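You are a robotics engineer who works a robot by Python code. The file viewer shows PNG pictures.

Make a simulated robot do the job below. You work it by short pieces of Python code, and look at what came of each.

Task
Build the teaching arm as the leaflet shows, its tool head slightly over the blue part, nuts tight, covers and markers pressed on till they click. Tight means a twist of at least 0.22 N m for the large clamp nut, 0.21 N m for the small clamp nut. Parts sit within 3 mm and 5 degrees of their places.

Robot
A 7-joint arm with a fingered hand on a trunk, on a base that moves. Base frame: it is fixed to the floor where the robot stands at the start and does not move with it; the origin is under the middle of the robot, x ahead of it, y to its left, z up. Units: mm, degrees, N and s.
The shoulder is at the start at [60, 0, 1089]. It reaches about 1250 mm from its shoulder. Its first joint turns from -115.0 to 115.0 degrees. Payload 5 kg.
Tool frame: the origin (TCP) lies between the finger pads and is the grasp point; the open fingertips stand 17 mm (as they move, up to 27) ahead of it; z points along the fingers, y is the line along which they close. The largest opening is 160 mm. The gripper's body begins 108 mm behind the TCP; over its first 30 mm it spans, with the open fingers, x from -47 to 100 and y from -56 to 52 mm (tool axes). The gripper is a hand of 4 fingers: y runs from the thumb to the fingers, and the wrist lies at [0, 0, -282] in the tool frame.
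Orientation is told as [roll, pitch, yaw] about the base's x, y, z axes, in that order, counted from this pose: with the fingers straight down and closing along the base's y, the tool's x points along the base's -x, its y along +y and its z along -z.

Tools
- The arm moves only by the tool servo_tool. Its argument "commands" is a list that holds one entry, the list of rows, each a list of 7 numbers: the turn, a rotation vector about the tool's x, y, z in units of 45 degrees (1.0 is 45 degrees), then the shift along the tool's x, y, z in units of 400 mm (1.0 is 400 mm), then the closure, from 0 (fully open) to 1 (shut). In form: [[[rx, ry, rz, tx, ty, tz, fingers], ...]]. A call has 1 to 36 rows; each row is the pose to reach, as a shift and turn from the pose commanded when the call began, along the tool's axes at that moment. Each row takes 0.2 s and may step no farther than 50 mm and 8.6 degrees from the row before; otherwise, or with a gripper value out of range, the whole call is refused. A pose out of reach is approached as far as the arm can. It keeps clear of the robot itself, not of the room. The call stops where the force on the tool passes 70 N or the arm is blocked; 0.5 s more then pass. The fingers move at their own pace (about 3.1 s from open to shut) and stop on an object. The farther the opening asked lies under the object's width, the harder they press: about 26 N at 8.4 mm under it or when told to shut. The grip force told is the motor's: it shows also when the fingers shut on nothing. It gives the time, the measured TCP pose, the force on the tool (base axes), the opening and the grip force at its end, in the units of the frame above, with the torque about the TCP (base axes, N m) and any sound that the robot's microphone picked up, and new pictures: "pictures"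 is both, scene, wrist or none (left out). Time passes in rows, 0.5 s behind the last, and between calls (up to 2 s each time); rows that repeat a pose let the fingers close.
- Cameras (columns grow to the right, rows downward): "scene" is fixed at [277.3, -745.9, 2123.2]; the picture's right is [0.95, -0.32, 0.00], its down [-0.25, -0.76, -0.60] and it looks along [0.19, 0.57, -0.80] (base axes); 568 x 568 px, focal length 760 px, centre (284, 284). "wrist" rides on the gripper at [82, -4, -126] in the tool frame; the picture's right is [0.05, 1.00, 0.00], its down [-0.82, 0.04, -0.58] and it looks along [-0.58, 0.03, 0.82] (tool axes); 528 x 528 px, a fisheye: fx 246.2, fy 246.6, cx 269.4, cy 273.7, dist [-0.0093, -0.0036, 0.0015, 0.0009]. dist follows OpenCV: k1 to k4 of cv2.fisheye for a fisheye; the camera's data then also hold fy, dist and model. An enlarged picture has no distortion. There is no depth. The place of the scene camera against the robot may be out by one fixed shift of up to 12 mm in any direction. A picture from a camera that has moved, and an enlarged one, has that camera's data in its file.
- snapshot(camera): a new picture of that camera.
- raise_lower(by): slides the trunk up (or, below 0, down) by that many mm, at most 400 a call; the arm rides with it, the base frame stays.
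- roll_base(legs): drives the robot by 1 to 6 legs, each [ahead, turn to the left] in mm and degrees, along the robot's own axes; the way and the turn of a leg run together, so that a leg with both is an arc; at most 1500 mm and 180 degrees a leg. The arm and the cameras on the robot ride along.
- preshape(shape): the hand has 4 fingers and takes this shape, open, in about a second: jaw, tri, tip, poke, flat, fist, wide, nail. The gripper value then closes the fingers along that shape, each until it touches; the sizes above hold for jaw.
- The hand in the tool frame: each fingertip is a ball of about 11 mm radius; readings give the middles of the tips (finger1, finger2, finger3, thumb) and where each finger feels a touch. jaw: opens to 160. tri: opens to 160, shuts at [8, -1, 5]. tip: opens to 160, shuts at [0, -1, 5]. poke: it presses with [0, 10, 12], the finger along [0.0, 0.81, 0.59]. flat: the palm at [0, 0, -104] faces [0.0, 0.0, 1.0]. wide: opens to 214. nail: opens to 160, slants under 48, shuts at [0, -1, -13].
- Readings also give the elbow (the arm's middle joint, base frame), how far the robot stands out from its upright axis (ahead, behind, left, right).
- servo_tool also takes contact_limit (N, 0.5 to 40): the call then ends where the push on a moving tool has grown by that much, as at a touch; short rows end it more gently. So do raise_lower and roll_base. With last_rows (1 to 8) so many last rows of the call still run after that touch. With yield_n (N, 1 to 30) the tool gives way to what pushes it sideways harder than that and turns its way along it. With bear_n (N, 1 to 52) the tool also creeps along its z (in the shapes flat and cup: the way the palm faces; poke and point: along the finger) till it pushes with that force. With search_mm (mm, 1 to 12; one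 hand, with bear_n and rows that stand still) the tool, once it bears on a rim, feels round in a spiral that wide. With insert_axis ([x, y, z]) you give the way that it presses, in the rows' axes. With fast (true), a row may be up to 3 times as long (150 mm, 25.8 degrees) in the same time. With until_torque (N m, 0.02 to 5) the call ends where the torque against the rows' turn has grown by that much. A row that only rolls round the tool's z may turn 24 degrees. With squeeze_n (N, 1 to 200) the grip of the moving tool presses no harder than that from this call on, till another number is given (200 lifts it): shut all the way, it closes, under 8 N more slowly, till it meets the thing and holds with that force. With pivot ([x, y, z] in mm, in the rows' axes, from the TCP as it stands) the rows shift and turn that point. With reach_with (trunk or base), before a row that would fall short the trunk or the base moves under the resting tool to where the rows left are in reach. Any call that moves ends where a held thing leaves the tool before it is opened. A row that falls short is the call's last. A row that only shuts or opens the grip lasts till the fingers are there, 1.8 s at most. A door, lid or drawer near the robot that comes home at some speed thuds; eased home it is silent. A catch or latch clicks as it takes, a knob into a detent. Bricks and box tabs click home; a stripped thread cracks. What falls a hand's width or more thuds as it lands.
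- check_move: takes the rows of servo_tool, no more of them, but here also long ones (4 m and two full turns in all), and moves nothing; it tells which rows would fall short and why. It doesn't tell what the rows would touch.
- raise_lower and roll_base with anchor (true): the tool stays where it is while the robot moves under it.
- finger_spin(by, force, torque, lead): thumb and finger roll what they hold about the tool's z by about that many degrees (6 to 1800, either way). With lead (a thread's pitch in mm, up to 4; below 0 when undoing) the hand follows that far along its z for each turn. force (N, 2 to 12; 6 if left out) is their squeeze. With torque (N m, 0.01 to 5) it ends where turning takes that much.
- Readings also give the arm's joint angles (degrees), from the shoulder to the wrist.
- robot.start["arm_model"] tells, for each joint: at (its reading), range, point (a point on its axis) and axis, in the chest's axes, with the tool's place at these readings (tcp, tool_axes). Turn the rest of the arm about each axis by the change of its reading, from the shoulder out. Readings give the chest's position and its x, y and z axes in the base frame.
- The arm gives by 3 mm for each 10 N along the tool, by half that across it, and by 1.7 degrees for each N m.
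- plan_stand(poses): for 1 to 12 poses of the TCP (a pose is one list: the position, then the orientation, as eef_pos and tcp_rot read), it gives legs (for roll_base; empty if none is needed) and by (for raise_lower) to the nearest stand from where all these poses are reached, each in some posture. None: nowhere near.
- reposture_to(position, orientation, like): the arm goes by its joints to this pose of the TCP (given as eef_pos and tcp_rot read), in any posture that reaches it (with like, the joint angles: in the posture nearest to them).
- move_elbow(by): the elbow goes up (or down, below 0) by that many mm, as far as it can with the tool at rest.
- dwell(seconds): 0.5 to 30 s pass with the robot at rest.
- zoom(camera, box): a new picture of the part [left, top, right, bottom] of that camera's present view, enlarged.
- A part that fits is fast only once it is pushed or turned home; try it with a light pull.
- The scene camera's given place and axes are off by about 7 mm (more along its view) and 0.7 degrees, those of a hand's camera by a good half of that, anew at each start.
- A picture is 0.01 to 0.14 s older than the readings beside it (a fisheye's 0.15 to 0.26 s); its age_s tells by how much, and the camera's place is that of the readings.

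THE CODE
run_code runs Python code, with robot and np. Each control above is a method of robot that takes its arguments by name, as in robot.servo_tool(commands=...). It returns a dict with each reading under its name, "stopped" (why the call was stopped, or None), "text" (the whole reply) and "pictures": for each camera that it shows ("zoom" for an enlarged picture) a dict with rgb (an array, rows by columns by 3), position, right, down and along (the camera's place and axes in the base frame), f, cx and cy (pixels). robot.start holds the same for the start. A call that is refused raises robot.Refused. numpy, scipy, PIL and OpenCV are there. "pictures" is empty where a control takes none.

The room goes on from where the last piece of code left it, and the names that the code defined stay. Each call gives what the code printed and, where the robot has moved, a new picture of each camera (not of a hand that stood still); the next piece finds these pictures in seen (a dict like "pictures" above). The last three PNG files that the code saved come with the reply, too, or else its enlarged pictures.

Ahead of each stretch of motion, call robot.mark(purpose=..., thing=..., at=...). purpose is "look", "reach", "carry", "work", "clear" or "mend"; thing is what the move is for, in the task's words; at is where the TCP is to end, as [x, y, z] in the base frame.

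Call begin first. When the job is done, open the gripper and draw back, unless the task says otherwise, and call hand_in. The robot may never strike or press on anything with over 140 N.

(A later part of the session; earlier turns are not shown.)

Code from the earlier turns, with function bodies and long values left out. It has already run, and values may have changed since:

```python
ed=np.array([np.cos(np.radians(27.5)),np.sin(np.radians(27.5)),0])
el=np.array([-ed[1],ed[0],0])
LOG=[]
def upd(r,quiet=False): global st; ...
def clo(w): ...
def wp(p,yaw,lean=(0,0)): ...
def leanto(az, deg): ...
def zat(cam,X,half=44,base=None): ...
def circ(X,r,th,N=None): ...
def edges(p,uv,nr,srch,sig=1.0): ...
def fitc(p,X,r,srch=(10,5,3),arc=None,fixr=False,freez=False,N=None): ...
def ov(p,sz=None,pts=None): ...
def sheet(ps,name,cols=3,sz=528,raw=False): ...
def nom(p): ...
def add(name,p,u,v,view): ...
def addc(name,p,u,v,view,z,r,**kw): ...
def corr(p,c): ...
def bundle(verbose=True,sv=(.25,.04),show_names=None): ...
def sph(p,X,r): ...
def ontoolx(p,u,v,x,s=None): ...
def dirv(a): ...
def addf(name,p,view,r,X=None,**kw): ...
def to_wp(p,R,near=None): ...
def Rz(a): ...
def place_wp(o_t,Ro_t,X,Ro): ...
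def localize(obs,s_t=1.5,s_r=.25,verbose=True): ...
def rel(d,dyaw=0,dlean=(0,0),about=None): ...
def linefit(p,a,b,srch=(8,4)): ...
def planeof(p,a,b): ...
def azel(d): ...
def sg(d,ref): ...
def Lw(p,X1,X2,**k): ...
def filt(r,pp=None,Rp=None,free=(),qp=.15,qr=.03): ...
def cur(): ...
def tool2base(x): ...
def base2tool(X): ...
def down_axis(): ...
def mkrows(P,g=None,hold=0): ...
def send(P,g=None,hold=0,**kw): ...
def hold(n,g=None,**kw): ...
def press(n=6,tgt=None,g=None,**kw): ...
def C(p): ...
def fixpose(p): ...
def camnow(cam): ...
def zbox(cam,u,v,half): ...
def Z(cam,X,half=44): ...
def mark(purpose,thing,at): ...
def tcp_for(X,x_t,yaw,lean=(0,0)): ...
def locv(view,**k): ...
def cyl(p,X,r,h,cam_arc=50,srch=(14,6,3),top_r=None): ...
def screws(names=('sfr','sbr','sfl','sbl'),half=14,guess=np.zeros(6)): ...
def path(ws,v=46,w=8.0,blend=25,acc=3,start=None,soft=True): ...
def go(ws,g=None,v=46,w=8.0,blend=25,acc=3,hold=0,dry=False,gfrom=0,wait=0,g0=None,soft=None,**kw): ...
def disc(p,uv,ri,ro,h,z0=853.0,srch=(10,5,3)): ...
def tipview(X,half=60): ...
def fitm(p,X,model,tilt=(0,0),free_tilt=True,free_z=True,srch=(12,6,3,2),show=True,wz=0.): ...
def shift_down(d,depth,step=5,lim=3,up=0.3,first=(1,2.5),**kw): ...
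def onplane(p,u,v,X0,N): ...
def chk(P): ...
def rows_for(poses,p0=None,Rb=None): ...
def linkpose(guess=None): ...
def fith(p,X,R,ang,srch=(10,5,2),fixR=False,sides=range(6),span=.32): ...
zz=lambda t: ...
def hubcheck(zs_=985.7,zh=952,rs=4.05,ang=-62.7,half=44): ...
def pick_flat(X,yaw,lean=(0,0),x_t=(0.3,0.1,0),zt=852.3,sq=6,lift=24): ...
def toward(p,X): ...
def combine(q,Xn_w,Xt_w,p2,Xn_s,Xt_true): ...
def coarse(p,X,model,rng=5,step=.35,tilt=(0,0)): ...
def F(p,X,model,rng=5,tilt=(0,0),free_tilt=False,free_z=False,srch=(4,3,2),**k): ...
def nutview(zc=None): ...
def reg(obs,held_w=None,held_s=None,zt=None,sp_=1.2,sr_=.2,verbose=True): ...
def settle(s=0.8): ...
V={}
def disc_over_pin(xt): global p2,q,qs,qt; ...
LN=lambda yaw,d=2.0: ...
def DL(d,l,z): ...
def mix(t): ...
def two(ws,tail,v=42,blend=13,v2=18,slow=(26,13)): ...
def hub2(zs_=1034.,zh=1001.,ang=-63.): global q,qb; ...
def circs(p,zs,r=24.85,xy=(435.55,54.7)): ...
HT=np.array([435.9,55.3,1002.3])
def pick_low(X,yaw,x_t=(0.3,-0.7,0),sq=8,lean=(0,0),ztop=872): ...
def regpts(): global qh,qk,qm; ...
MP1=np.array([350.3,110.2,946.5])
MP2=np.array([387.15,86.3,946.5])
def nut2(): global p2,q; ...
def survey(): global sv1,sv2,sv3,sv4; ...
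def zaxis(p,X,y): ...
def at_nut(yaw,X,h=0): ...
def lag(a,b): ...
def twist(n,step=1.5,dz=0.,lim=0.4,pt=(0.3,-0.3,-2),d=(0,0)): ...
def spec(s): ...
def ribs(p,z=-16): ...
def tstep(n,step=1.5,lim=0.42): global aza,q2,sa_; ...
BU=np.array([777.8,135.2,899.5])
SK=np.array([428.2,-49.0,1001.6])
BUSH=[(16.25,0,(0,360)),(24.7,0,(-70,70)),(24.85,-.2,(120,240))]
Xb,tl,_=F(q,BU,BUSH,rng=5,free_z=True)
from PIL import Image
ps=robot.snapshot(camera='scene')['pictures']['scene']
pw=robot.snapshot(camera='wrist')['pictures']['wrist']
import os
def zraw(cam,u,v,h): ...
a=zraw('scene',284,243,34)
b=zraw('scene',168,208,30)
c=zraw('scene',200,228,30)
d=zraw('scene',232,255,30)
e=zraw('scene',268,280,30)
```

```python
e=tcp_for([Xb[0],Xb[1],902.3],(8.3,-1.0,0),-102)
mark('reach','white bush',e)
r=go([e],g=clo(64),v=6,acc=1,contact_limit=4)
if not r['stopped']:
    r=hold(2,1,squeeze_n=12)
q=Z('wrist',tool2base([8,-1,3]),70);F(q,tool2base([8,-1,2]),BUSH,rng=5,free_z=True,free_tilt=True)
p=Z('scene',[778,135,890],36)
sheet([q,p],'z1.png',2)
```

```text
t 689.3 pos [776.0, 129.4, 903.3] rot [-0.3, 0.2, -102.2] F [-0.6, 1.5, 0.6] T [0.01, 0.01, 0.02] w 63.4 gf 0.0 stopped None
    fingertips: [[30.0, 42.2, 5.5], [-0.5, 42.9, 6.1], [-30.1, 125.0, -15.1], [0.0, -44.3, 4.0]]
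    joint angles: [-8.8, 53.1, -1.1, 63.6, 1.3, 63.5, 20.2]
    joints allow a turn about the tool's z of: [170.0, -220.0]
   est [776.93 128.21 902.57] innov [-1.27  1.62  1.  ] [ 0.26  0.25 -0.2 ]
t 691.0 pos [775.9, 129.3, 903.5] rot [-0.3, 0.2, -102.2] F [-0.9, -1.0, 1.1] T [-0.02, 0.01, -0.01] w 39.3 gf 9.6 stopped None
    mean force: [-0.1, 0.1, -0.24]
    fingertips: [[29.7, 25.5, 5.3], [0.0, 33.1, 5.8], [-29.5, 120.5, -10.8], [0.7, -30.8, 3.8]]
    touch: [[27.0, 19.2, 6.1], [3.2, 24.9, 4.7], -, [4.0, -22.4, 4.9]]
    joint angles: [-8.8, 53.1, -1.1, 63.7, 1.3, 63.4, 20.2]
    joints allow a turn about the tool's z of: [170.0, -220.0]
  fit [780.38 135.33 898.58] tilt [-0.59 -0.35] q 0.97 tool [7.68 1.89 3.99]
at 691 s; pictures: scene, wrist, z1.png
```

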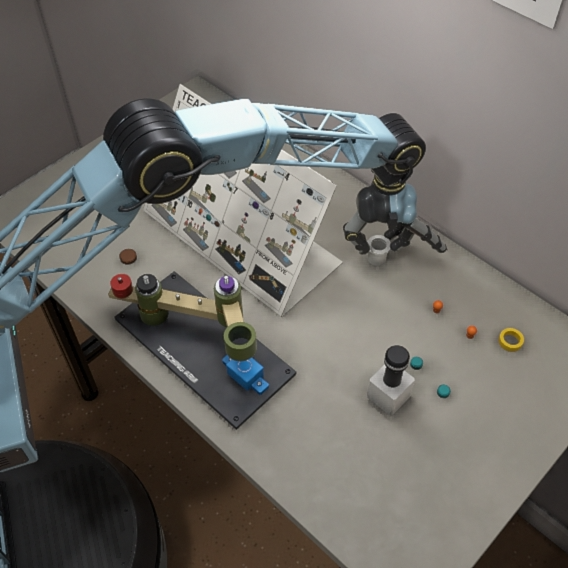

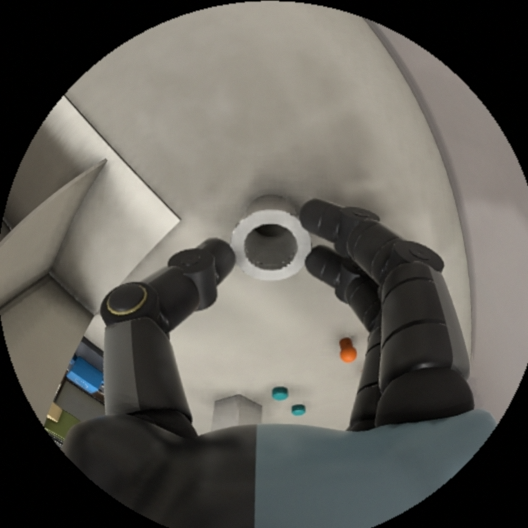

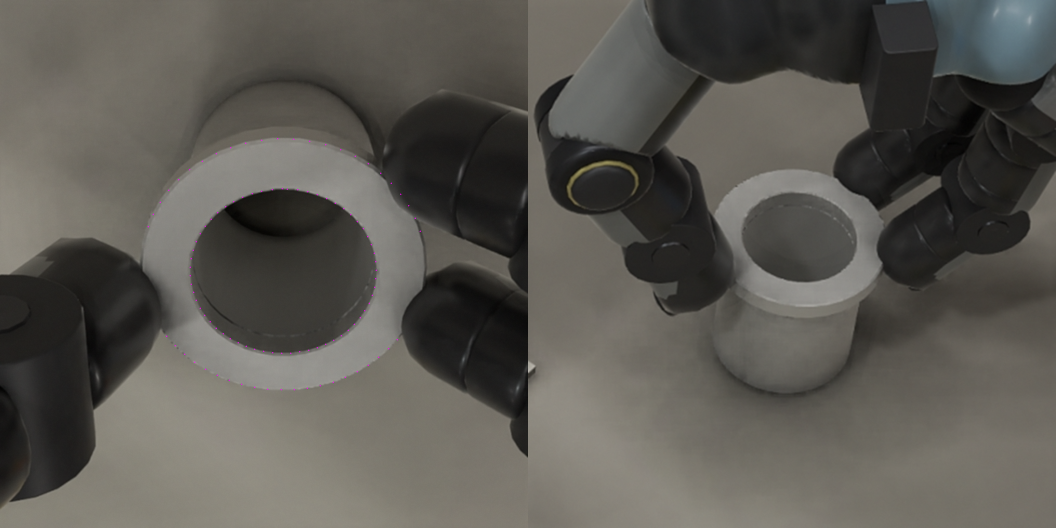

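```python
c=cur()
mark('carry','white bush',[428,-57,1062])
r=send([c+[0,0,z,0,0,0] for z in (1,3,7,13,21,30)],1)
q=Z('wrist',tool2base([8,1,4]),70);F(q,tool2base([7.7,1.9,4]),BUSH,rng=5,free_z=True,free_tilt=True)
p=Z('scene',tool2base([8,1,14]),36)
sheet([q,p],'z1.png',2)
print(np.array(cur()[:2])@ed[:2],np.array(cur()[:2])@el[:2], SK[:2]@ed[:2], SK[:2]@el[:2], np.array([671,-174])@ed[:2], np.array([671,-174])@el[:2])
```

```text
t 692.9 pos [776.2, 129.7, 933.2] rot [-0.2, -0.3, -101.9] F [-0.1, -0.4, 0.5] T [-0.03, 0.01, 0.02] w 38.7 gf 8.3 stopped None
    fingertips: [[29.7, 25.5, 5.3], [0.0, 33.1, 5.8], [-31.1, 95.0, 3.3], [0.7, -30.8, 3.8]]
    touch: [[26.3, 18.9, 5.7], [2.2, 24.3, 6.0], -, [3.7, -21.9, 4.6]]
    joint angles: [-9.0, 51.6, -1.3, 62.5, 0.9, 66.2, 20.0]
    joints allow a turn about the tool's z of: [170.0, -220.0]
   est [776.76 128.55 932.71] innov [-0.73  1.49  0.63] [-0.3   0.21  0.14]
  fit [780.98 135.91 929.23] tilt [-0.16  0.54] q 0.92 tool [8.07 2.6  3.47]
748.355931247183 -244.6414147604164 357.1923567183979 -241.18428701297438 514.8400103596908 -464.1732044537183
at 693 s; pictures: scene, wrist, z1.png
```

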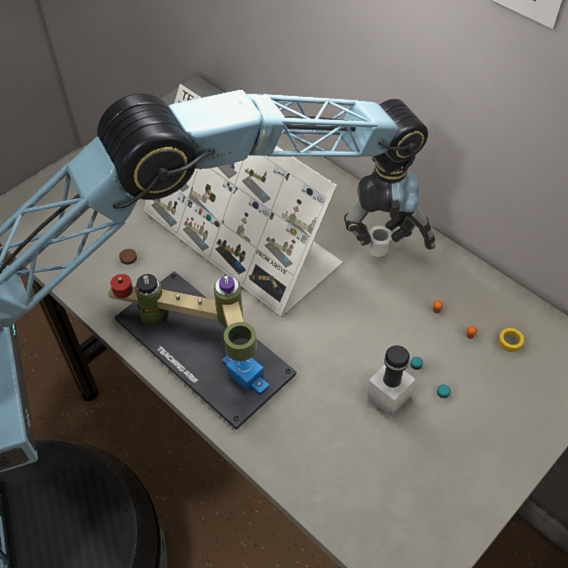

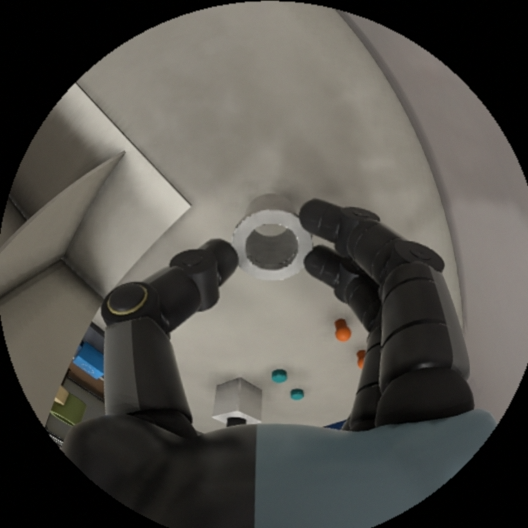

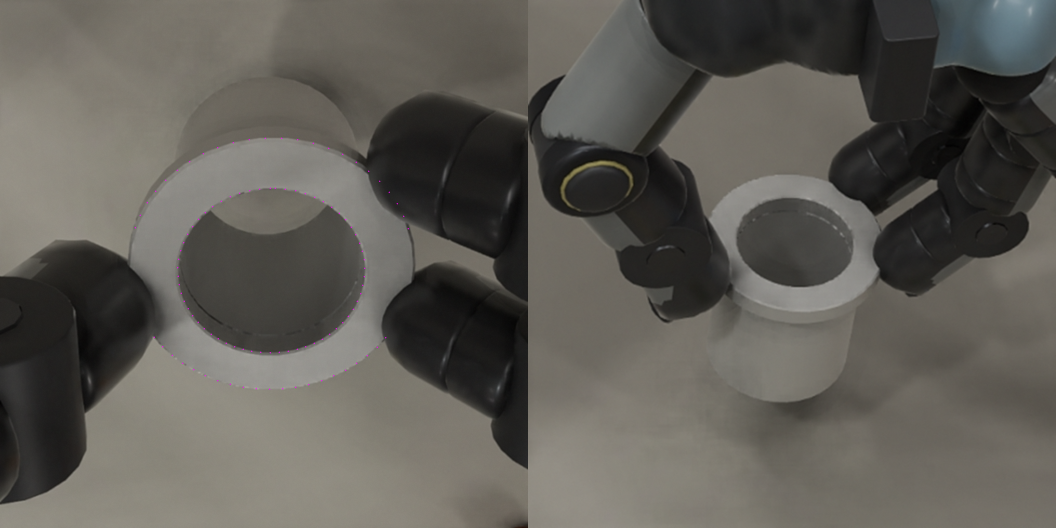

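```python
XT=np.array([8.07,2.6,3.5])
e=tcp_for([SK[0],SK[1],1001.6+7+47.1+1.2],XT,-110)
print(e)
ws=[wp(DL(742,-315,985),-104),wp(DL(560,-318,1066),-107),wp(DL(420,-280,1072),-110),e+[0,0,8,0,0,0],e]
go(ws,dry=True,v=40,acc=5,blend=20)
mark('carry','white bush',e)
r=go(ws,g=1,v=40,acc=5,blend=20)
settle(.9)
q=Z('wrist',tool2base([8,1,14]),80);Xw,tw,_=F(q,tool2base(XT),BUSH,rng=5,free_z=True,free_tilt=True)
p=Z('scene',tool2base([8,1,34]),40)
sheet([q,p],'z1.png',2)
```

```text
[ 423.   -55.7 1060.4 -110.     0.     0. ]
19 every row is in reach
t 697.0 pos [422.3, -54.9, 1060.5] rot [0.1, 0.1, -110.2] F [-0.8, -0.2, -0.8] T [-0.02, 0.0, 0.01] w 38.0 gf 8.0 stopped None
    fingertips: [[29.7, 25.5, 5.3], [-0.4, 31.8, 5.0], [-30.4, 94.6, 4.7], [0.7, -30.8, 3.8]]
    touch: [[27.3, 17.9, 5.2], [2.6, 24.3, 6.2], -, [4.9, -21.7, 6.6]]
    joint angles: [1.9, 6.3, -5.3, 120.1, 0.7, 53.6, 12.9]
    joints allow a turn about the tool's z of: [160.0, -190.0]
   est [ 422.64  -55.29 1060.45] innov [-0.7   0.79  0.1 ] [ 0.06 -0.13 -0.2 ]
   est [ 422.56  -55.15 1060.43] innov [-0.24  0.39 -0.05] [ 0.04 -0.09 -0.14]
  fit [ 427.34  -48.28 1056.61] tilt [-0.95 -0.1 ] q 0.97 tool [8.09 2.13 3.83]
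at 698 s; pictures: scene, wrist, z1.png
```

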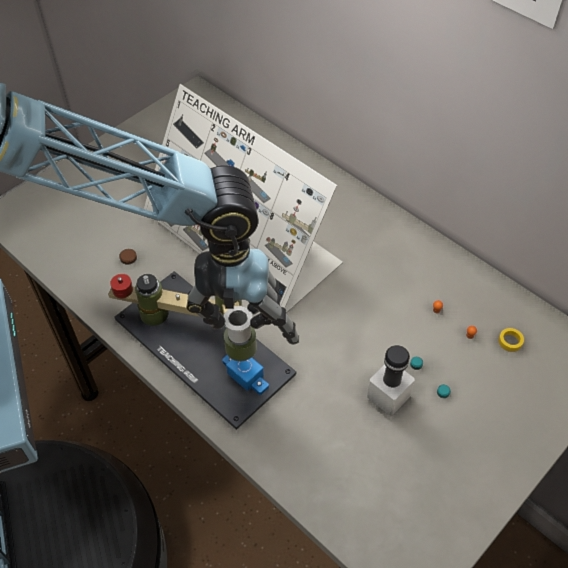

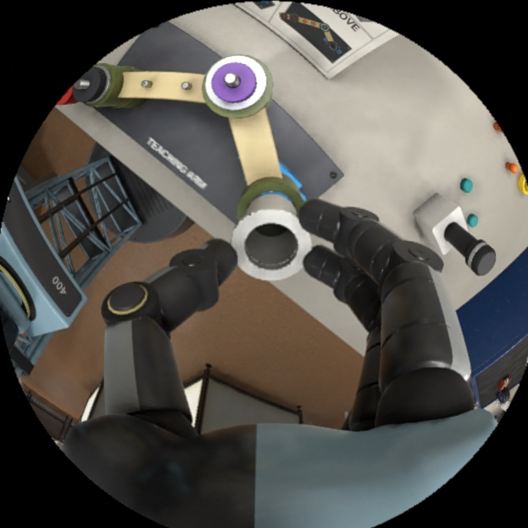

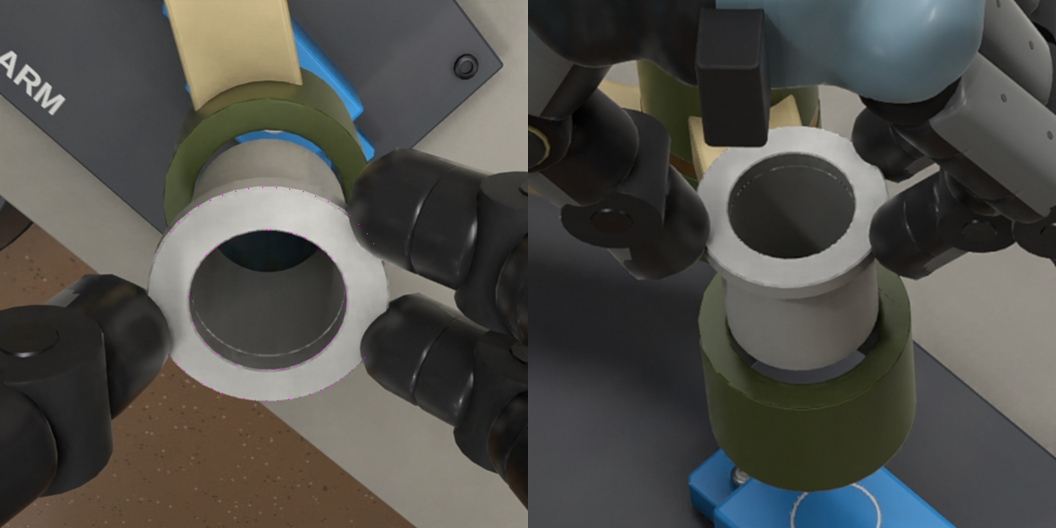

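```python
q=Z('wrist',SK+[0,10,4],44);p=Z('scene',SK+[0,0,20],30)
Kw=F(q,SK,[(20.17,0,(-65,65)),(27.85,0,(-75,-30,30,75))],rng=3)[0]
Bw=F(q,[427.5,-47.5,1009.5],[(19.75,0,(-60,60))],rng=3)[0]
Ks=F(p,SK,[(20.17,0,(-70,70)),(27.85,0,(-100,100))],rng=3)[0]
Ts=F(p,[427.5,-48.5,1055],[(16.25,0,(0,360)),(24.8,0,(-50,50,130,230))],rng=4)[0]
Bs=F(p,[427.5,-48.5,1008],[(19.75,0,(-70,70))],rng=3)[0]
sheet([q,p],'z1.png',2)
q0=Z('wrist',tool2base([8,1,14]),80)
x=reg([(q,Kw,Ks,.2)],(q,Bw),(p,Bs),zt=2.5)
x2=reg([(q,Kw,Ks,.2)],(q0,Xw),(p,Ts),zt=2.5)
print(Ks)
```

```text
fit [ 427.85  -49.12 1001.6 ] tilt [0. 0.] q 0.75 tool [ 7.44  2.85 58.84]
  fit [ 427.73  -48.45 1009.5 ] tilt [0. 0.] q 1.0 tool [ 8.03  2.52 50.94]
  fit [ 428.28  -49.05 1001.6 ] tilt [0. 0.] q 0.9 tool [ 7.65  3.23 58.84]
  fit [ 427.48  -49.28 1055.  ] tilt [0. 0.] q 0.95 tool [7.2  2.6  5.44]
  fit [ 427.76  -49.27 1008.  ] tilt [0. 0.] q 0.98 tool [ 7.26  2.83 52.44]
  pose corr [ 0.31 -0.05 -0.34 -0.   -0.01 -0.  ] held [ 427.87  -49.08 1007.69] +- [0.15 0.17 0.32] chi2 0.8
  res [0.4 0.2 0.3]
  pose corr [ 0.39 -0.07 -0.32  0.01 -0.   -0.  ] held [ 427.5   -49.14 1054.81] +- [0.17 0.22 0.35] chi2 0.5
  res [0.  0.  0.1]
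[ 428.3  -49.  1001.6]
at 698 s; pictures: z1.png
```

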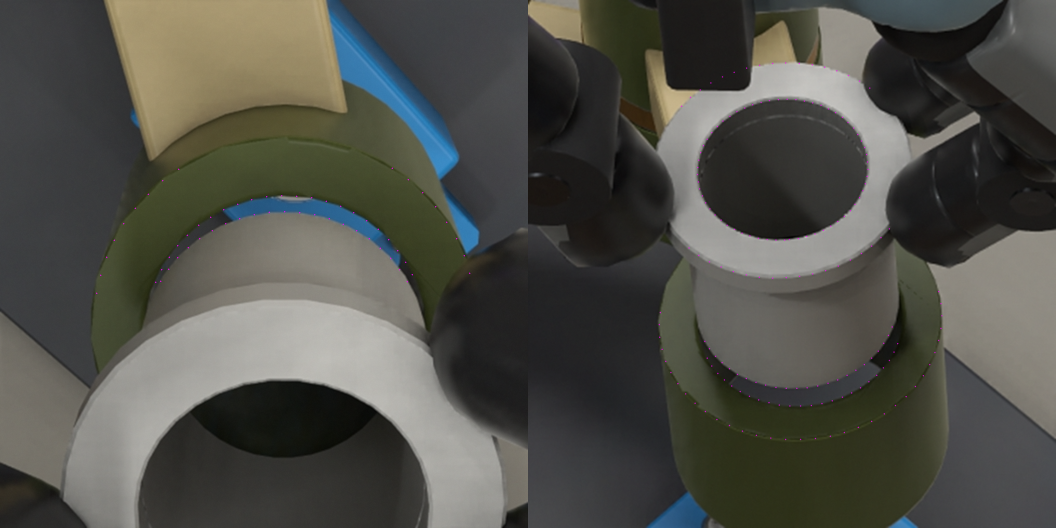

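```python
c0=cur()
mark('carry','white bush',c0-[0,0,45,0,0,0])
r=shift_down([0.5,0.03],44.5,step=5,lim=3)
print('down',c0[2]-cur()[2])
p=Z('scene',SK+[0,0,0],34);q=Z('wrist',tool2base([8,1,8]),80)
sheet([q,p],'z1.png',2)
```

```text
t 700.8 pos [423.3, -56.2, 1016.7] rot [0.0, 0.1, -110.2] F [0.5, 0.1, 0.3] T [-0.03, -0.02, 0.02] w 38.0 gf 8.5 stopped None
    fingertips: [[29.7, 25.5, 5.3], [-0.4, 31.8, 5.0], [-30.4, 94.6, 4.7], [0.7, -30.8, 3.8]]
    touch: [[26.5, 18.9, 7.8], [2.5, 23.8, 6.2], -, [3.7, -22.0, 5.3]]
    joint angles: [2.0, 9.4, -5.3, 122.6, 1.1, 48.0, 12.5]
    joints allow a turn about the tool's z of: [220.0, -190.0]
   est [ 423.13  -55.43 1016.15] innov [ 0.24 -1.08  0.77] [ 0.07  0.03 -0.11]
down 44.28106878832341
at 701 s; pictures: scene, wrist, z1.png
```

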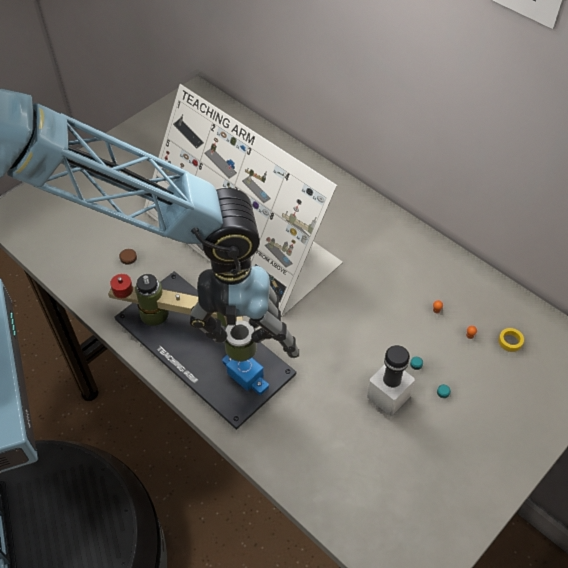

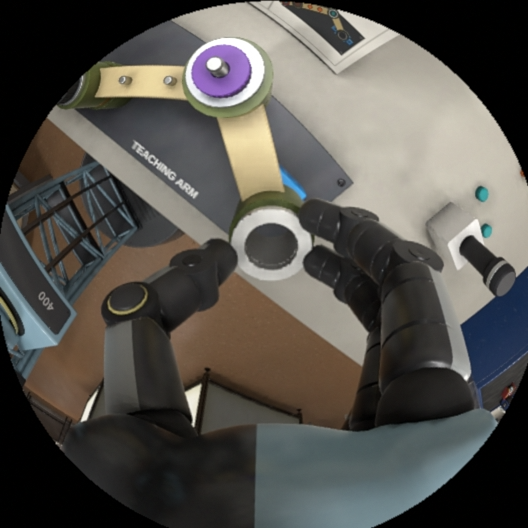

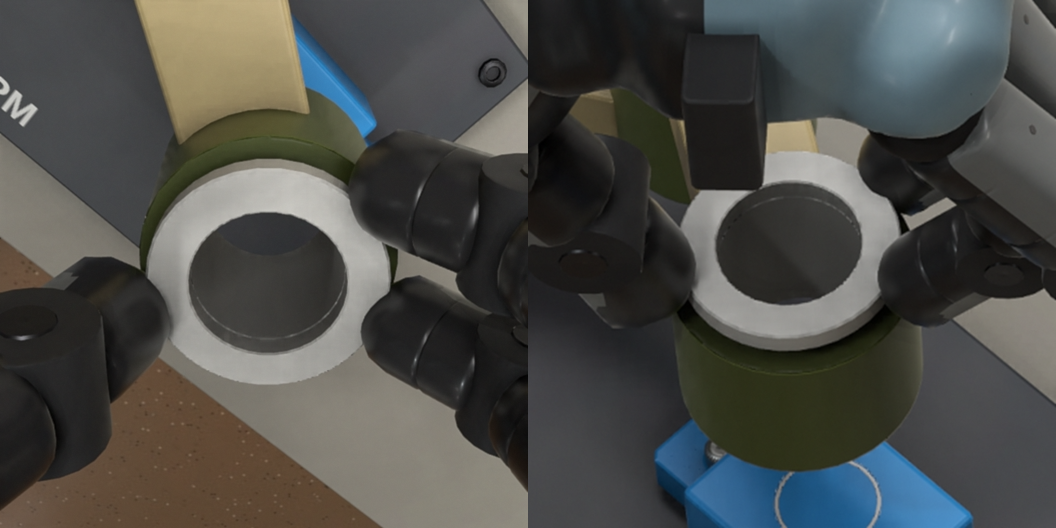

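```python
c0=cur()
mark('work','short link with bush',c0+[3.2,-.25,0,0,0,0])
r=send([c0+[x,-.08*x,-.2*x,0,0,0] for x in (.8,1.6,2.4,3.2,3.2)],contact_limit=4)
p=Z('scene',SK+[0,0,-10],34)
Ks=F(p,SK+[2,0,-41.5],[(27.85,0,(-80,80))],rng=4)[0]
Ks=F(p,SK+[2,0,0],[(27.85,0,(-60,60))],rng=4)[0]
q=Z('wrist',tool2base([8,1,8]),80)
sheet([q,p],'z1.png',2)
o=regpts()
print(HT,MP1,MP2)
```

```text
t 702.0 pos [426.3, -56.5, 1015.7] rot [0.0, 0.0, -110.1] F [-0.4, 0.8, -0.2] T [-0.01, 0.0, 0.04] w 38.0 gf 8.6 stopped None
    fingertips: [[29.7, 25.5, 5.3], [-0.4, 31.8, 5.0], [-30.4, 94.6, 4.7], [0.7, -30.8, 3.8]]
    touch: [[27.4, 18.6, 7.1], [3.1, 24.0, 6.9], -, [4.6, -22.2, 5.8]]
    joint angles: [2.0, 9.7, -5.2, 122.3, 1.2, 48.0, 12.5]
    joints allow a turn about the tool's z of: [220.0, -190.0]
   est [ 426.32  -55.88 1015.56] innov [-0.03 -0.82  0.19] [-0.04  0.06  0.02]
  fit [430.14 -48.37 960.1 ] tilt [0. 0.] q 0.96 tool [ 8.33  0.98 55.47]
  fit [ 430.47  -45.14 1001.6 ] tilt [0. 0.] q 1.0 tool [11.5   0.19 13.97]
  fit [ 437.68   56.24 1002.3 ] tilt [0. 0.] q 0.59 tool [109.18 -27.89  13.33]
  fit [ 431.44  -47.65 1001.6 ] tilt [0. 0.] q 0.38 tool [ 9.48  1.97 13.97]
  fit [349.4  112.05 946.5 ] tilt [0. 0.] q 0.86 tool [ 131.18 -130.02   69.1 ]
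  fit [388.28  88.03 946.5 ] tilt [0. 0.] q 0.8 tool [122.   -85.24  69.11]
[ 435.9   55.3 1002.3] [350.3 110.2 946.5] [387.1  86.3 946.5]
at 702 s; pictures: scene, wrist, z1.png
```

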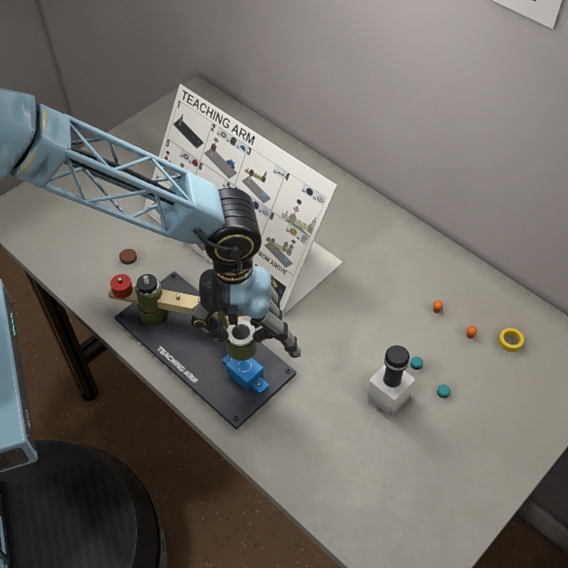

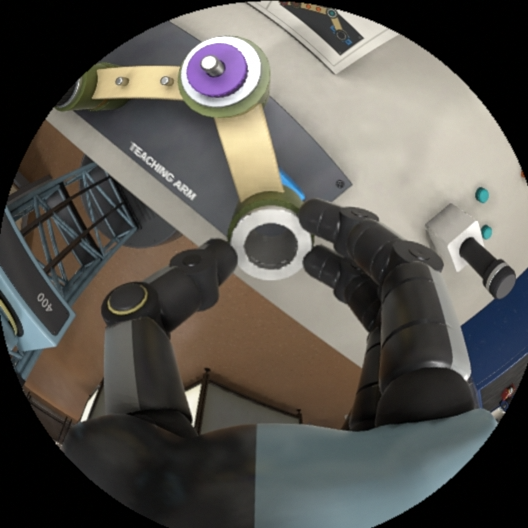

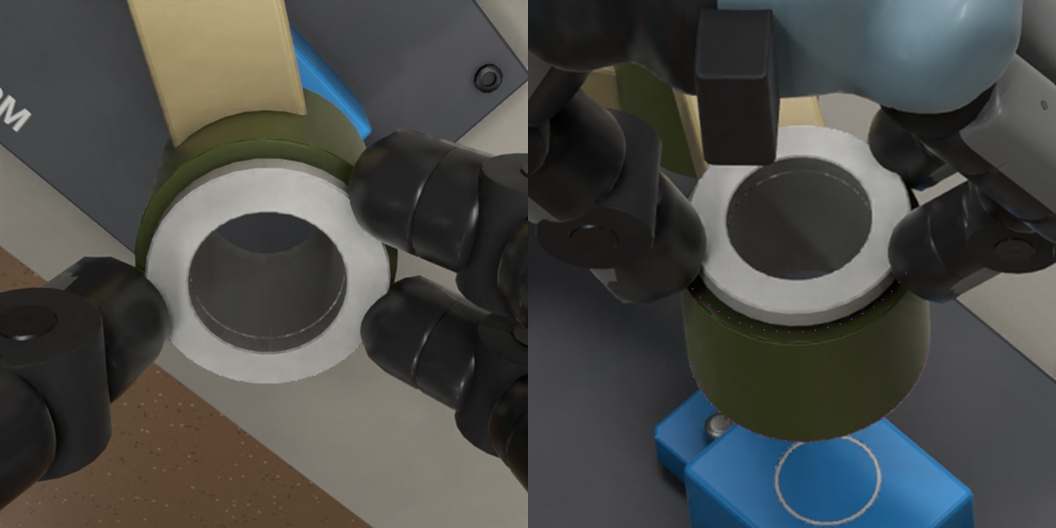

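```python
c0=cur()
mark('clear','white bush',c0+[14,-10,48,0,0,0])
r=hold(1,clo(62))
r=go([c0+[0,0,24,0,0,0],c0+[14,-10,48,3,0,0]],g=clo(62),v=25,acc=2,blend=8)
p=Z('scene',SK+[0,0,0],34)
Ts=F(p,SK+[2,0,5.3],[(16.25,0,(0,360)),(24.8,0,(-50,50,130,230))],rng=4)[0]
Ks=F(p,SK+[2,0,0],[(27.85,0,(-60,60))],rng=1)[0]
Ks=F(p,SK+[2,0,-41.5],[(27.85,0,(-80,80))],rng=4)[0]
q=Z('wrist',SK+[0,0,0],60)
Tw=F(q,Ts,BUSH,rng=4,free_z=True)[0]
sheet([q,p],'z1.png',2)
for i,l in enumerate(LOG):
    if l['eef_pos'][2]<880 and (l['stopped'] or l['grasp_force']>1): print(i,l['t'],l['shape'],l['eef_pos'],l['tcp_rot'],l['grip_width'],l['grasp_force'],l['fingertips'][1],l['fingertips'][3],l.get('touch'),l['ft_force'][2])
```

```text
t 703.6 pos [426.4, -56.7, 1015.7] rot [0.2, 0.0, -110.2] F [0.0, 0.9, -0.6] T [-0.01, -0.01, 0.01] w 61.8 gf 0.2 stopped None
    mean force: [-0.2, 0.39, 0.07]
    fingertips: [[30.2, 41.9, 7.3], [-0.3, 41.8, 7.8], [-30.5, 122.6, -14.0], [-0.5, -43.7, 4.2]]
    joint angles: [2.0, 9.7, -5.2, 122.3, 1.2, 47.9, 12.5]
    joints allow a turn about the tool's z of: [220.0, -190.0]
t 705.2 pos [441.5, -66.1, 1063.6] rot [0.2, 0.0, -107.3] F [0.6, 0.1, -0.7] T [0.0, -0.03, -0.03] w 61.5 gf 0.0 stopped None
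    fingertips: [[30.2, 41.9, 7.3], [-0.3, 41.8, 7.8], [-29.5, 124.1, -15.5], [-0.5, -43.7, 4.2]]
    joint angles: [2.7, 8.0, -5.3, 117.4, 0.9, 54.4, 9.1]
    joints allow a turn about the tool's z of: [170.0, -180.0]
   est [ 440.58  -65.93 1063.57] innov [ 1.18 -0.22  0.04] [-0.09 -0.15 -0.19]
  fit [ 430.49  -48.12 1006.9 ] tilt [0. 0.] q 1.0 tool [ 14.   -14.96  56.66]
  fit [ 430.35  -48.71 1001.6 ] tilt [0. 0.] q 0.88 tool [ 13.4  -14.93  61.96]
  fit [430.15 -48.25 960.1 ] tilt [0. 0.] q 0.98 tool [ 13.75 -15.3  103.46]
  fit [ 430.04  -48.4  1010.52] tilt [0. 0.] q 1.0 tool [ 13.61 -15.31  53.04]
4 13.6 tri [932.8, -0.1, 878.2] [-4.5, 0.1, 138.8] 38.9 14.2 [-0.1, 30.6, 6.3] [0.3, -30.9, 4.7] [[29.9, 19.9, 7.1], [-1.4, 23.3, 6.6], None, [1.7, -22.8, 3.2]] -0.2
24 75.9 nail [675.8, 478.2, 855.5] [0.0, 0.2, 27.1] 55.1 0.1 [-0.3, 38.0, -6.8] [0.0, -39.9, -8.2] [None, None, None, [-3.6, -35.9, 5.8]] 1.0
25 78.0 nail [674.5, 479.2, 854.0] [1.1, 0.2, 27.0] 37.5 6.1 [-0.3, 28.8, -12.5] [0.2, -31.2, -14.1] [[29.5, 110.3, 5.4], [5.5, 23.0, -2.0], [-30.5, 109.5, 6.4], [-6.6, -24.2, -1.7]] 5.6
34 105.3 jaw [544.0, -244.1, 872.0] [0.0, 0.1, 116.6] 25.6 26.2 [0.4, 23.7, 6.3] [-0.4, -25.2, 4.6] [[29.9, 15.2, 5.8], [0.3, 14.5, 6.1], [-30.4, 14.1, 5.8], [-0.3, -15.3, 4.2]] 1.0
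44 129.6 nail [731.5, -293.2, 848.7] [-0.1, -0.1, -104.7] 42.6 0.1 [0.2, 32.6, -12.4] [-0.1, -34.8, -14.4] [None, [1.2, 25.7, -1.0], None, None] 1.1
45 131.1 nail [730.7, -293.1, 849.6] [0.6, -0.2, -104.6] 33.0 5.2 [0.1, 26.3, -12.4] [-0.1, -28.1, -14.6] [[29.5, 115.9, 0.7], [-2.2, 19.2, -5.7], [-29.4, 116.2, 1.9], [5.4, -20.4, -3.5]] 5.3
46 132.7 nail [731.1, -291.2, 873.6] [-0.1, -0.2, -104.9] 30.3 6.3 [-0.3, 24.9, -11.9] [-0.1, -28.1, -14.6] [None, [-2.0, 18.5, -1.6], None, [1.5, -19.8, -2.0]] 0.5
54 152.8 tip [364.0, 552.7, 868.1] [-0.2, 0.1, -15.0] 52.7 0.1 [0.6, 37.3, 6.5] [0.6, -39.1, 3.9] [None, [0.1, 35.9, 18.8], None, None] 1.5
55 154.8 tip [363.9, 552.3, 867.9] [-0.2, 0.1, -15.0] 33.4 7.9 [-0.2, 26.0, 6.2] [-0.1, -28.1, 3.6] [None, [2.5, 18.5, 6.1], None, [-1.5, -18.6, 6.0]] -0.6
71 312.9 tip [131.9, 380.2, 869.7] [0.0, -0.2, -80.1] 34.5 9.9 [0.2, 25.9, 6.2] [0.3, -29.8, 4.5] [None, [0.7, 17.7, 6.2], None, [-0.4, -19.7, 5.0]] 0.3
79 331.0 tip [850.2, -235.4, 869.4] [-0.2, 0.0, -90.1] 35.1 10.7 [-0.6, 26.4, 6.1] [-0.2, -30.1, 4.1] [None, [-2.0, 18.3, 6.2], None, [2.4, -20.8, 5.8]] -0.6
82 336.6 tip [844.1, -230.6, 870.4] [2.0, -0.2, -90.1] 51.4 0.0 [0.0, 36.1, 6.4] [-0.1, -38.6, 3.5] [None, None, None, [6.2, -43.4, 19.0]] -0.1
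86 344.8 nail [845.2, -230.9, 849.0] [0.2, -0.3, -90.0] 43.2 0.1 [0.1, 33.4, -12.4] [0.0, -35.2, -13.7] [None, [3.7, 27.0, -1.4], None, None] 0.4
87 346.0 nail [845.0, -231.5, 848.1] [0.2, -0.3, -90.0] 36.2 7.7 [0.3, 27.2, -11.7] [-0.1, -29.7, -13.6] [[29.7, 119.4, -1.6], [2.3, 18.8, -12.0], [-30.1, 120.1, -1.3], [-0.6, -23.4, -11.0]] 2.6
96 366.5 nail [497.6, 573.2, 851.0] [1.2, -6.0, -47.1] 48.4 0.2 [0.4, 33.4, -11.8] [0.0, -36.2, -14.3] [None, None, None, [4.7, -26.9, -7.2]] 0.6
97 367.9 nail [496.5, 573.2, 850.4] [1.6, -5.9, -47.1] 41.1 5.0 [-0.3, 30.2, -13.0] [-0.4, -34.6, -14.1] [[30.9, 118.4, -0.3], [-0.5, 21.8, -7.1], None, [2.8, -26.0, -8.6]] 3.3
98 369.7 nail [495.5, 572.2, 872.5] [1.4, -5.9, -47.1] 37.4 6.0 [0.0, 28.7, -11.0] [-0.7, -34.0, -14.4] [None, [-5.2, 23.0, -0.6], None, [5.8, -24.5, -1.7]] -0.1
102 377.0 nail [440.2, 552.8, 855.6] [0.0, -2.7, -50.0] 54.5 0.2 [-0.4, 38.0, -5.7] [0.7, -39.9, -8.2] [None, None, None, [8.0, -34.5, 4.6]] 3.0
103 379.8 nail [440.7, 554.0, 855.5] [1.4, -2.5, -49.9] 43.0 6.2 [0.1, 29.4, -11.8] [1.0, -36.1, -14.5] [[31.6, 108.2, 6.9], [-1.3, 22.6, -2.2], [-29.8, 103.0, 8.3], [1.9, -27.0, -0.5]] 4.1
104 380.6 nail [440.8, 554.3, 855.1] [1.8, -2.6, -50.0] 42.9 5.4 [0.1, 29.4, -11.8] [1.0, -36.1, -14.5] [[30.5, 108.0, 7.1], [-0.8, 22.3, -2.0], [-29.7, 101.9, 9.1], [1.3, -27.2, -2.3]] 6.7
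105 382.2 nail [440.2, 552.7, 875.8] [0.2, -2.6, -49.9] 42.2 6.0 [0.4, 29.1, -10.6] [0.1, -34.9, -13.7] [None, [-1.0, 22.5, -0.8], None, [2.2, -26.5, -2.2]] -0.5
115 408.2 jaw [734.7, 7.7, 871.0] [-0.3, 0.1, -152.9] 28.9 25.2 [-0.4, 19.7, 6.6] [-0.2, -28.3, 3.5] [[35.2, 16.4, 6.6], [-0.7, 13.1, 6.5], [-34.6, 14.0, 5.4], [0.2, -18.1, 2.7]] 0.2
126 431.2 nail [578.3, 593.3, 849.4] [0.2, 0.0, 5.0] 42.6 0.1 [0.2, 32.3, -11.8] [0.5, -35.2, -13.6] [None, [-0.1, 26.8, -0.4], None, None] 0.7
127 432.7 nail [576.5, 596.1, 851.4] [1.0, -0.1, 5.0] 33.5 6.1 [-0.8, 27.0, -12.5] [1.1, -29.7, -14.1] [[29.3, 115.1, 1.9], [-2.6, 19.7, -3.9], [-29.8, 113.2, 2.2], [5.1, -20.7, -3.3]] 4.2
128 434.4 nail [577.9, 591.7, 871.4] [0.1, 0.0, 5.1] 32.7 6.6 [-0.9, 27.1, -12.1] [-0.7, -29.0, -14.1] [None, [-3.5, 20.2, -1.8], None, [4.7, -19.7, -3.2]] 0.1
135 455.3 nail [449.7, -211.4, 848.6] [0.1, -0.1, -110.0] 33.8 0.0 [-0.4, 27.1, -11.6] [-0.3, -29.0, -13.5] [None, [1.2, 20.7, -0.4], None, [-0.7, -29.0, -1.3]] 2.5
136 456.2 nail [449.7, -211.4, 848.9] [0.1, -0.1, -110.0] 25.2 8.1 [0.0, 21.5, -10.7] [-0.5, -25.5, -13.5] [None, [0.1, 14.8, -7.8], None, [-1.1, -16.6, -10.7]] 1.4
137 457.9 nail [449.0, -212.0, 871.4] [0.1, -0.1, -110.0] 23.8 8.0 [0.6, 21.4, -11.8] [-0.3, -25.2, -14.7] [None, [0.4, 12.6, -12.3], None, [-1.1, -14.4, -14.3]] -0.2
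at 705 s; pictures: scene, wrist, z1.png
```

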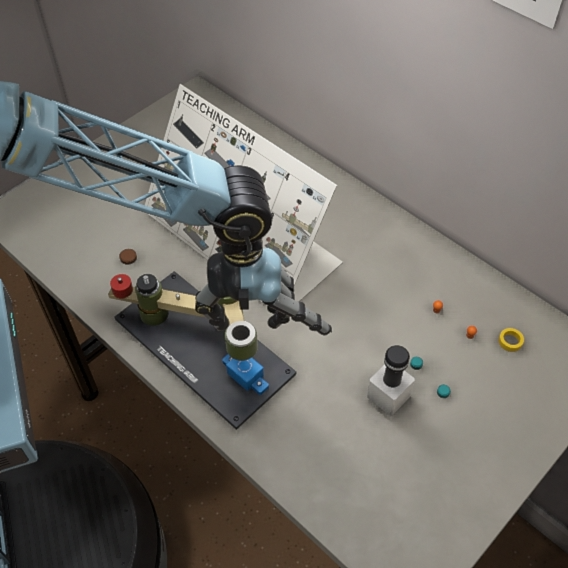

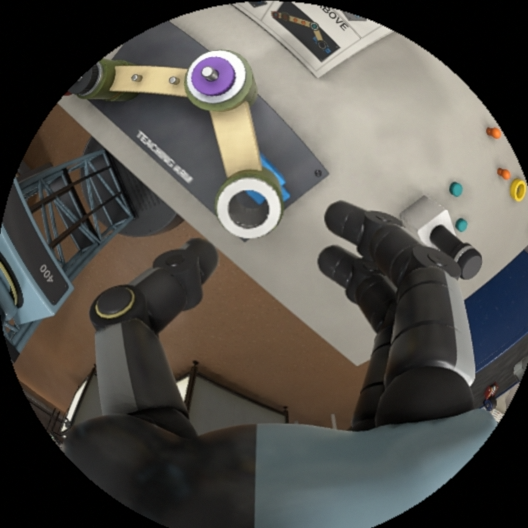

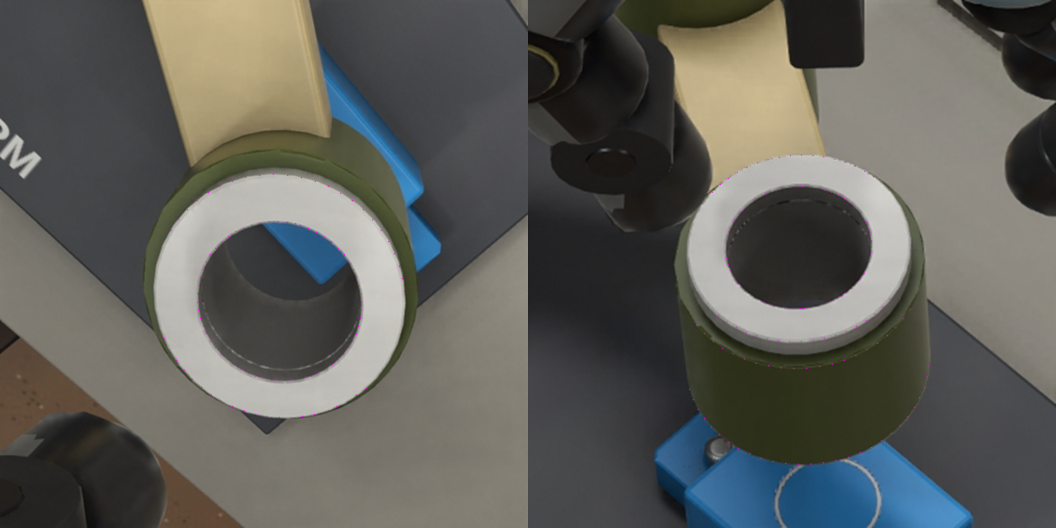

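```python
SK=np.array([430.35,-48.45,1001.6]);BT=SK+[0,0,5.3]
py=Z('scene',[944,-142.3,862],22)
YEL=[(16.5,0,(0,360)),(23.5,0,(120,240)),(23.5,-15.4,(-70,70))]
YR=F(py,[944,-142.3,867.7],YEL,rng=4)[0]
sheet([py,V['yel']],'z1.png',2)
mark('reach','yellow ring',[943,-150,900])
r=robot.roll_base(legs=[[72,0]]);upd(r);filt(r);print(r['chest position'],r['robot x, y, heading'])
settle(.5) if False else None
e=tcp_for([YR[0],YR[1],869],(8,1,0),-95)
go([e+[0,0,40,0,0,0],e],dry=True)
```

```text
fit [ 943.64 -142.07  867.7 ] tilt [0. 0.] q 0.68 tool [ 75.45 502.92 196.47]
t 706.3 pos [513.1, -66.5, 1065.4] rot [0.2, 0.0, -107.4] F [-1.1, 0.9, 0.7] T [0.0, -0.05, 0.02] w 61.5 gf 0.1 stopped None
    fingertips: [[30.2, 41.9, 7.3], [-0.3, 41.8, 7.8], [-29.5, 124.1, -15.5], [-0.5, -43.7, 4.2]]
    joint angles: [2.8, 8.0, -5.3, 117.5, 0.9, 54.4, 9.0]
[-56.1, -0.4, 1088.8] [-55.4, -1.0, 0.1]
16 every row is in reach
at 706 s; pictures: scene, wrist, z1.png
```

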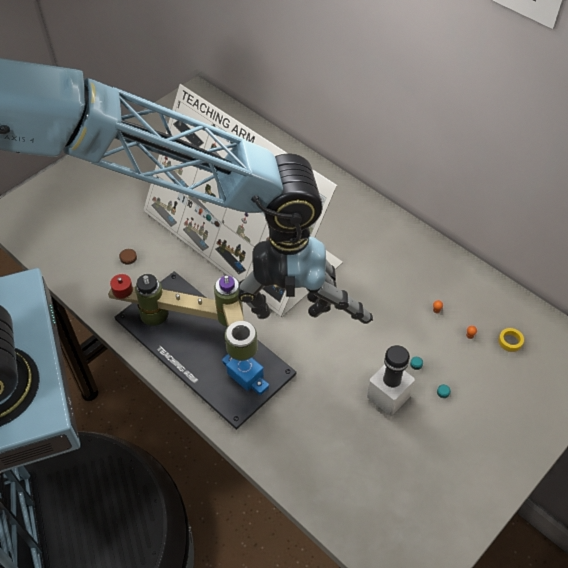

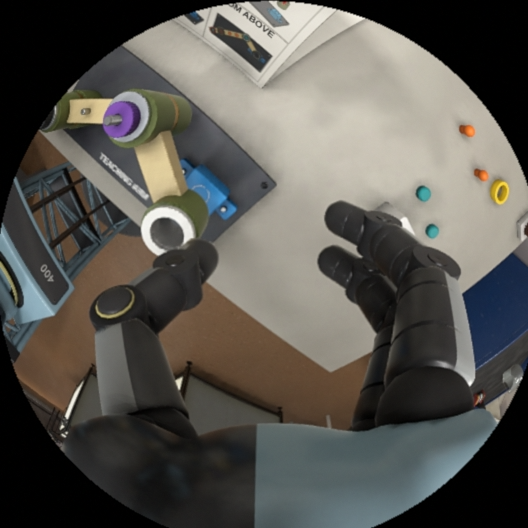

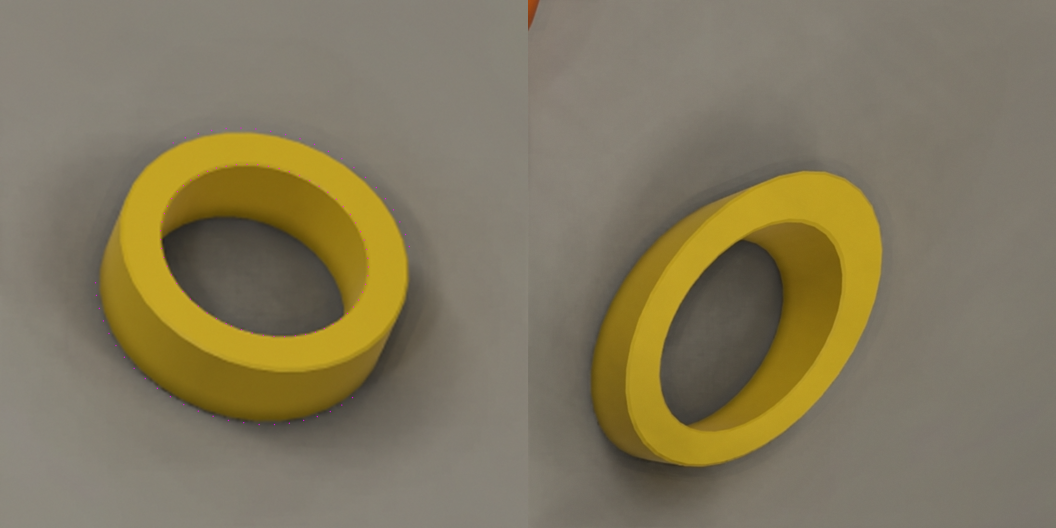

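```python
e=tcp_for([YR[0],YR[1],896],(8,1,0),-95)
mark('reach','yellow ring',e-[0,0,27,0,0,0])
r=go([wp([745,-92,1050],-101),e+[-8,0,34,0,0,0],e],g=clo(60),blend=22)
settle(.5)
q=Z('wrist',YR,60)
YELW=[(16.5,0,(0,360)),(23.5,0,(110,250))]
Xy=F(q,YR+[0,0,1.7],YELW,rng=6,free_z=True)[0]
print(fitc(q,Xy,16.5),fitc(q,Xy,23.5))
sheet([q],'z1.png',1)
```

```text
t 710.7 pos [943.6, -150.9, 894.4] rot [-0.1, 0.1, -95.2] F [-0.3, 0.9, 0.5] T [-0.02, -0.01, 0.01] w 60.3 gf 0.1 stopped None
    fingertips: [[30.3, 40.5, 7.4], [0.5, 41.9, 7.0], [-29.5, 124.1, -15.5], [-0.5, -43.4, 4.1]]
    joint angles: [8.9, 71.9, -2.1, 26.9, 2.0, 81.3, -4.6]
    joints allow a turn about the tool's z of: [180.0, -170.0]
   est [ 943.31 -150.74  894.68] innov [ 1.65 -0.95 -1.6 ] [ 0.11  0.09 -0.2 ]
   est [ 943.54 -150.81  894.36] innov [ 0.49 -0.16 -0.68] [ 0.05  0.04 -0.09]
  fit [ 946.49 -142.29  867.17] tilt [0. 0.] q 0.77 tool [ 8.72  2.21 27.2 ]
(array([ 946.5, -142.3,  867.2]), np.float64(16.53284655591832), np.float64(0.95)) (array([ 946.5, -142.2,  867.2]), np.float64(23.158621641027565), np.float64(0.9666666666666667))
at 711 s; pictures: scene, wrist, z1.png
```

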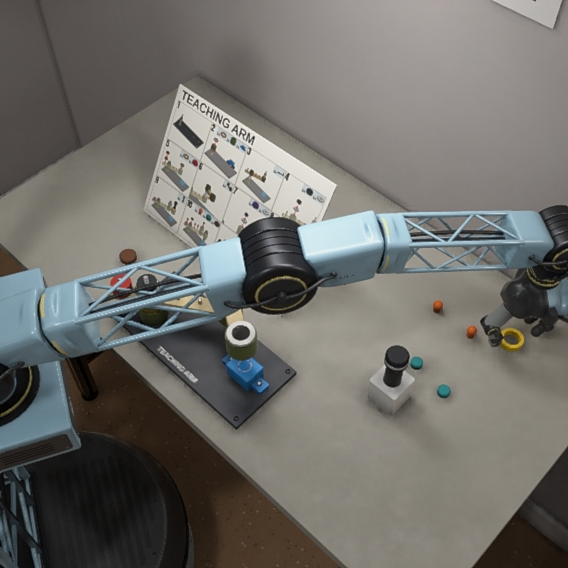

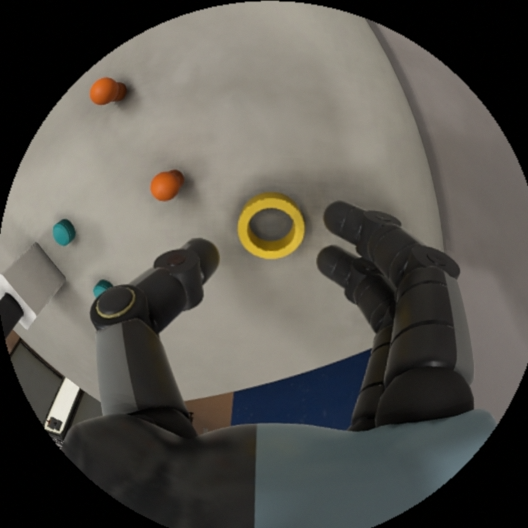

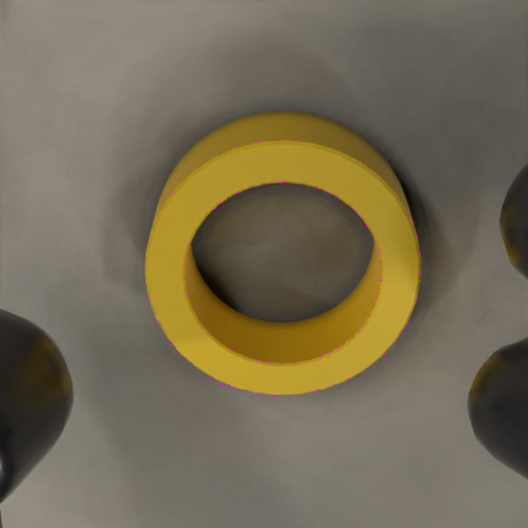

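```python
Xy=np.array([946.5,-141.8,868])
e=tcp_for([Xy[0],Xy[1],872],(8.3,0.3,0),-95,leanto(175,1.0))
e[2]=872
r=send(np.vstack([path([e],v=6,acc=1,soft=False),[e-[0,0,z,0,0,0] for z in (2,3.5,5,6.5,8,9.5,11)]]),g=clo(56),contact_limit=2.5)
if r['stopped']:
    r=hold(2,1,squeeze_n=11)
q=Z('wrist',tool2base([8,1,0]),70)
YELW=[(16.55,0,(0,360)),(23.2,0,(110,250)),(23.2,0,(-50,50))]
Xy=F(q,tool2base([8,1,0]),YELW,rng=6,free_z=True,free_tilt=True)[0]
p=Z('scene',YR,30)
sheet([q,p],'z1.png',2)
```

```text
t 713.4 pos [943.8, -149.3, 869.9] rot [0.9, 0.2, -95.1] F [0.6, -0.2, 1.0] T [0.0, 0.02, 0.0] w 55.9 gf 0.0 stopped stopped in row 8: the force on the tool changed by as much as was asked; the commanded pose now lies on the row's line, as far along as the tool got
    fingertips: [[30.5, 39.6, 7.1], [-0.4, 39.2, 5.9], [-30.4, 124.7, -15.2], [0.3, -40.5, 4.5]]
    touch: [-, -, -, [-3.9, -46.4, 17.8]]
    joint angles: [8.9, 71.5, -2.0, 30.7, 2.2, 76.9, -4.7]
    joints allow a turn about the tool's z of: [180.0, -170.0]
    stopped in row 8: the force on the tool changed by as much as was asked; the commanded pose now lies on the row's line, as far along as the tool got
   est [ 944.92 -149.79  869.9 ] innov [-1.68  0.74 -0.  ] [ 0.21  0.08 -0.1 ]
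t 715.7 pos [944.1, -150.8, 868.6] rot [0.9, 0.2, -95.1] F [0.5, 0.1, 0.9] T [0.02, 0.02, 0.0] w 32.4 gf 7.5 stopped None
    mean force: [-0.2, 0.06, 1.05]
    fingertips: [[29.4, 24.0, 6.4], [-0.1, 23.8, 5.8], [-29.7, 101.7, 1.9], [0.2, -30.2, 4.0]]
    touch: [[27.7, 14.4, 5.3], [4.1, 17.3, 6.2], -, [1.8, -22.8, 6.4]]
    joint angles: [9.0, 71.4, -2.0, 30.9, 2.2, 76.8, -4.7]
    joints allow a turn about the tool's z of: [180.0, -170.0]
  fit [ 944.62 -137.32  867.61] tilt [0.06 0.22] q 0.91 tool [12.4  -1.43  2.28]
at 716 s; pictures: scene, wrist, z1.png
```

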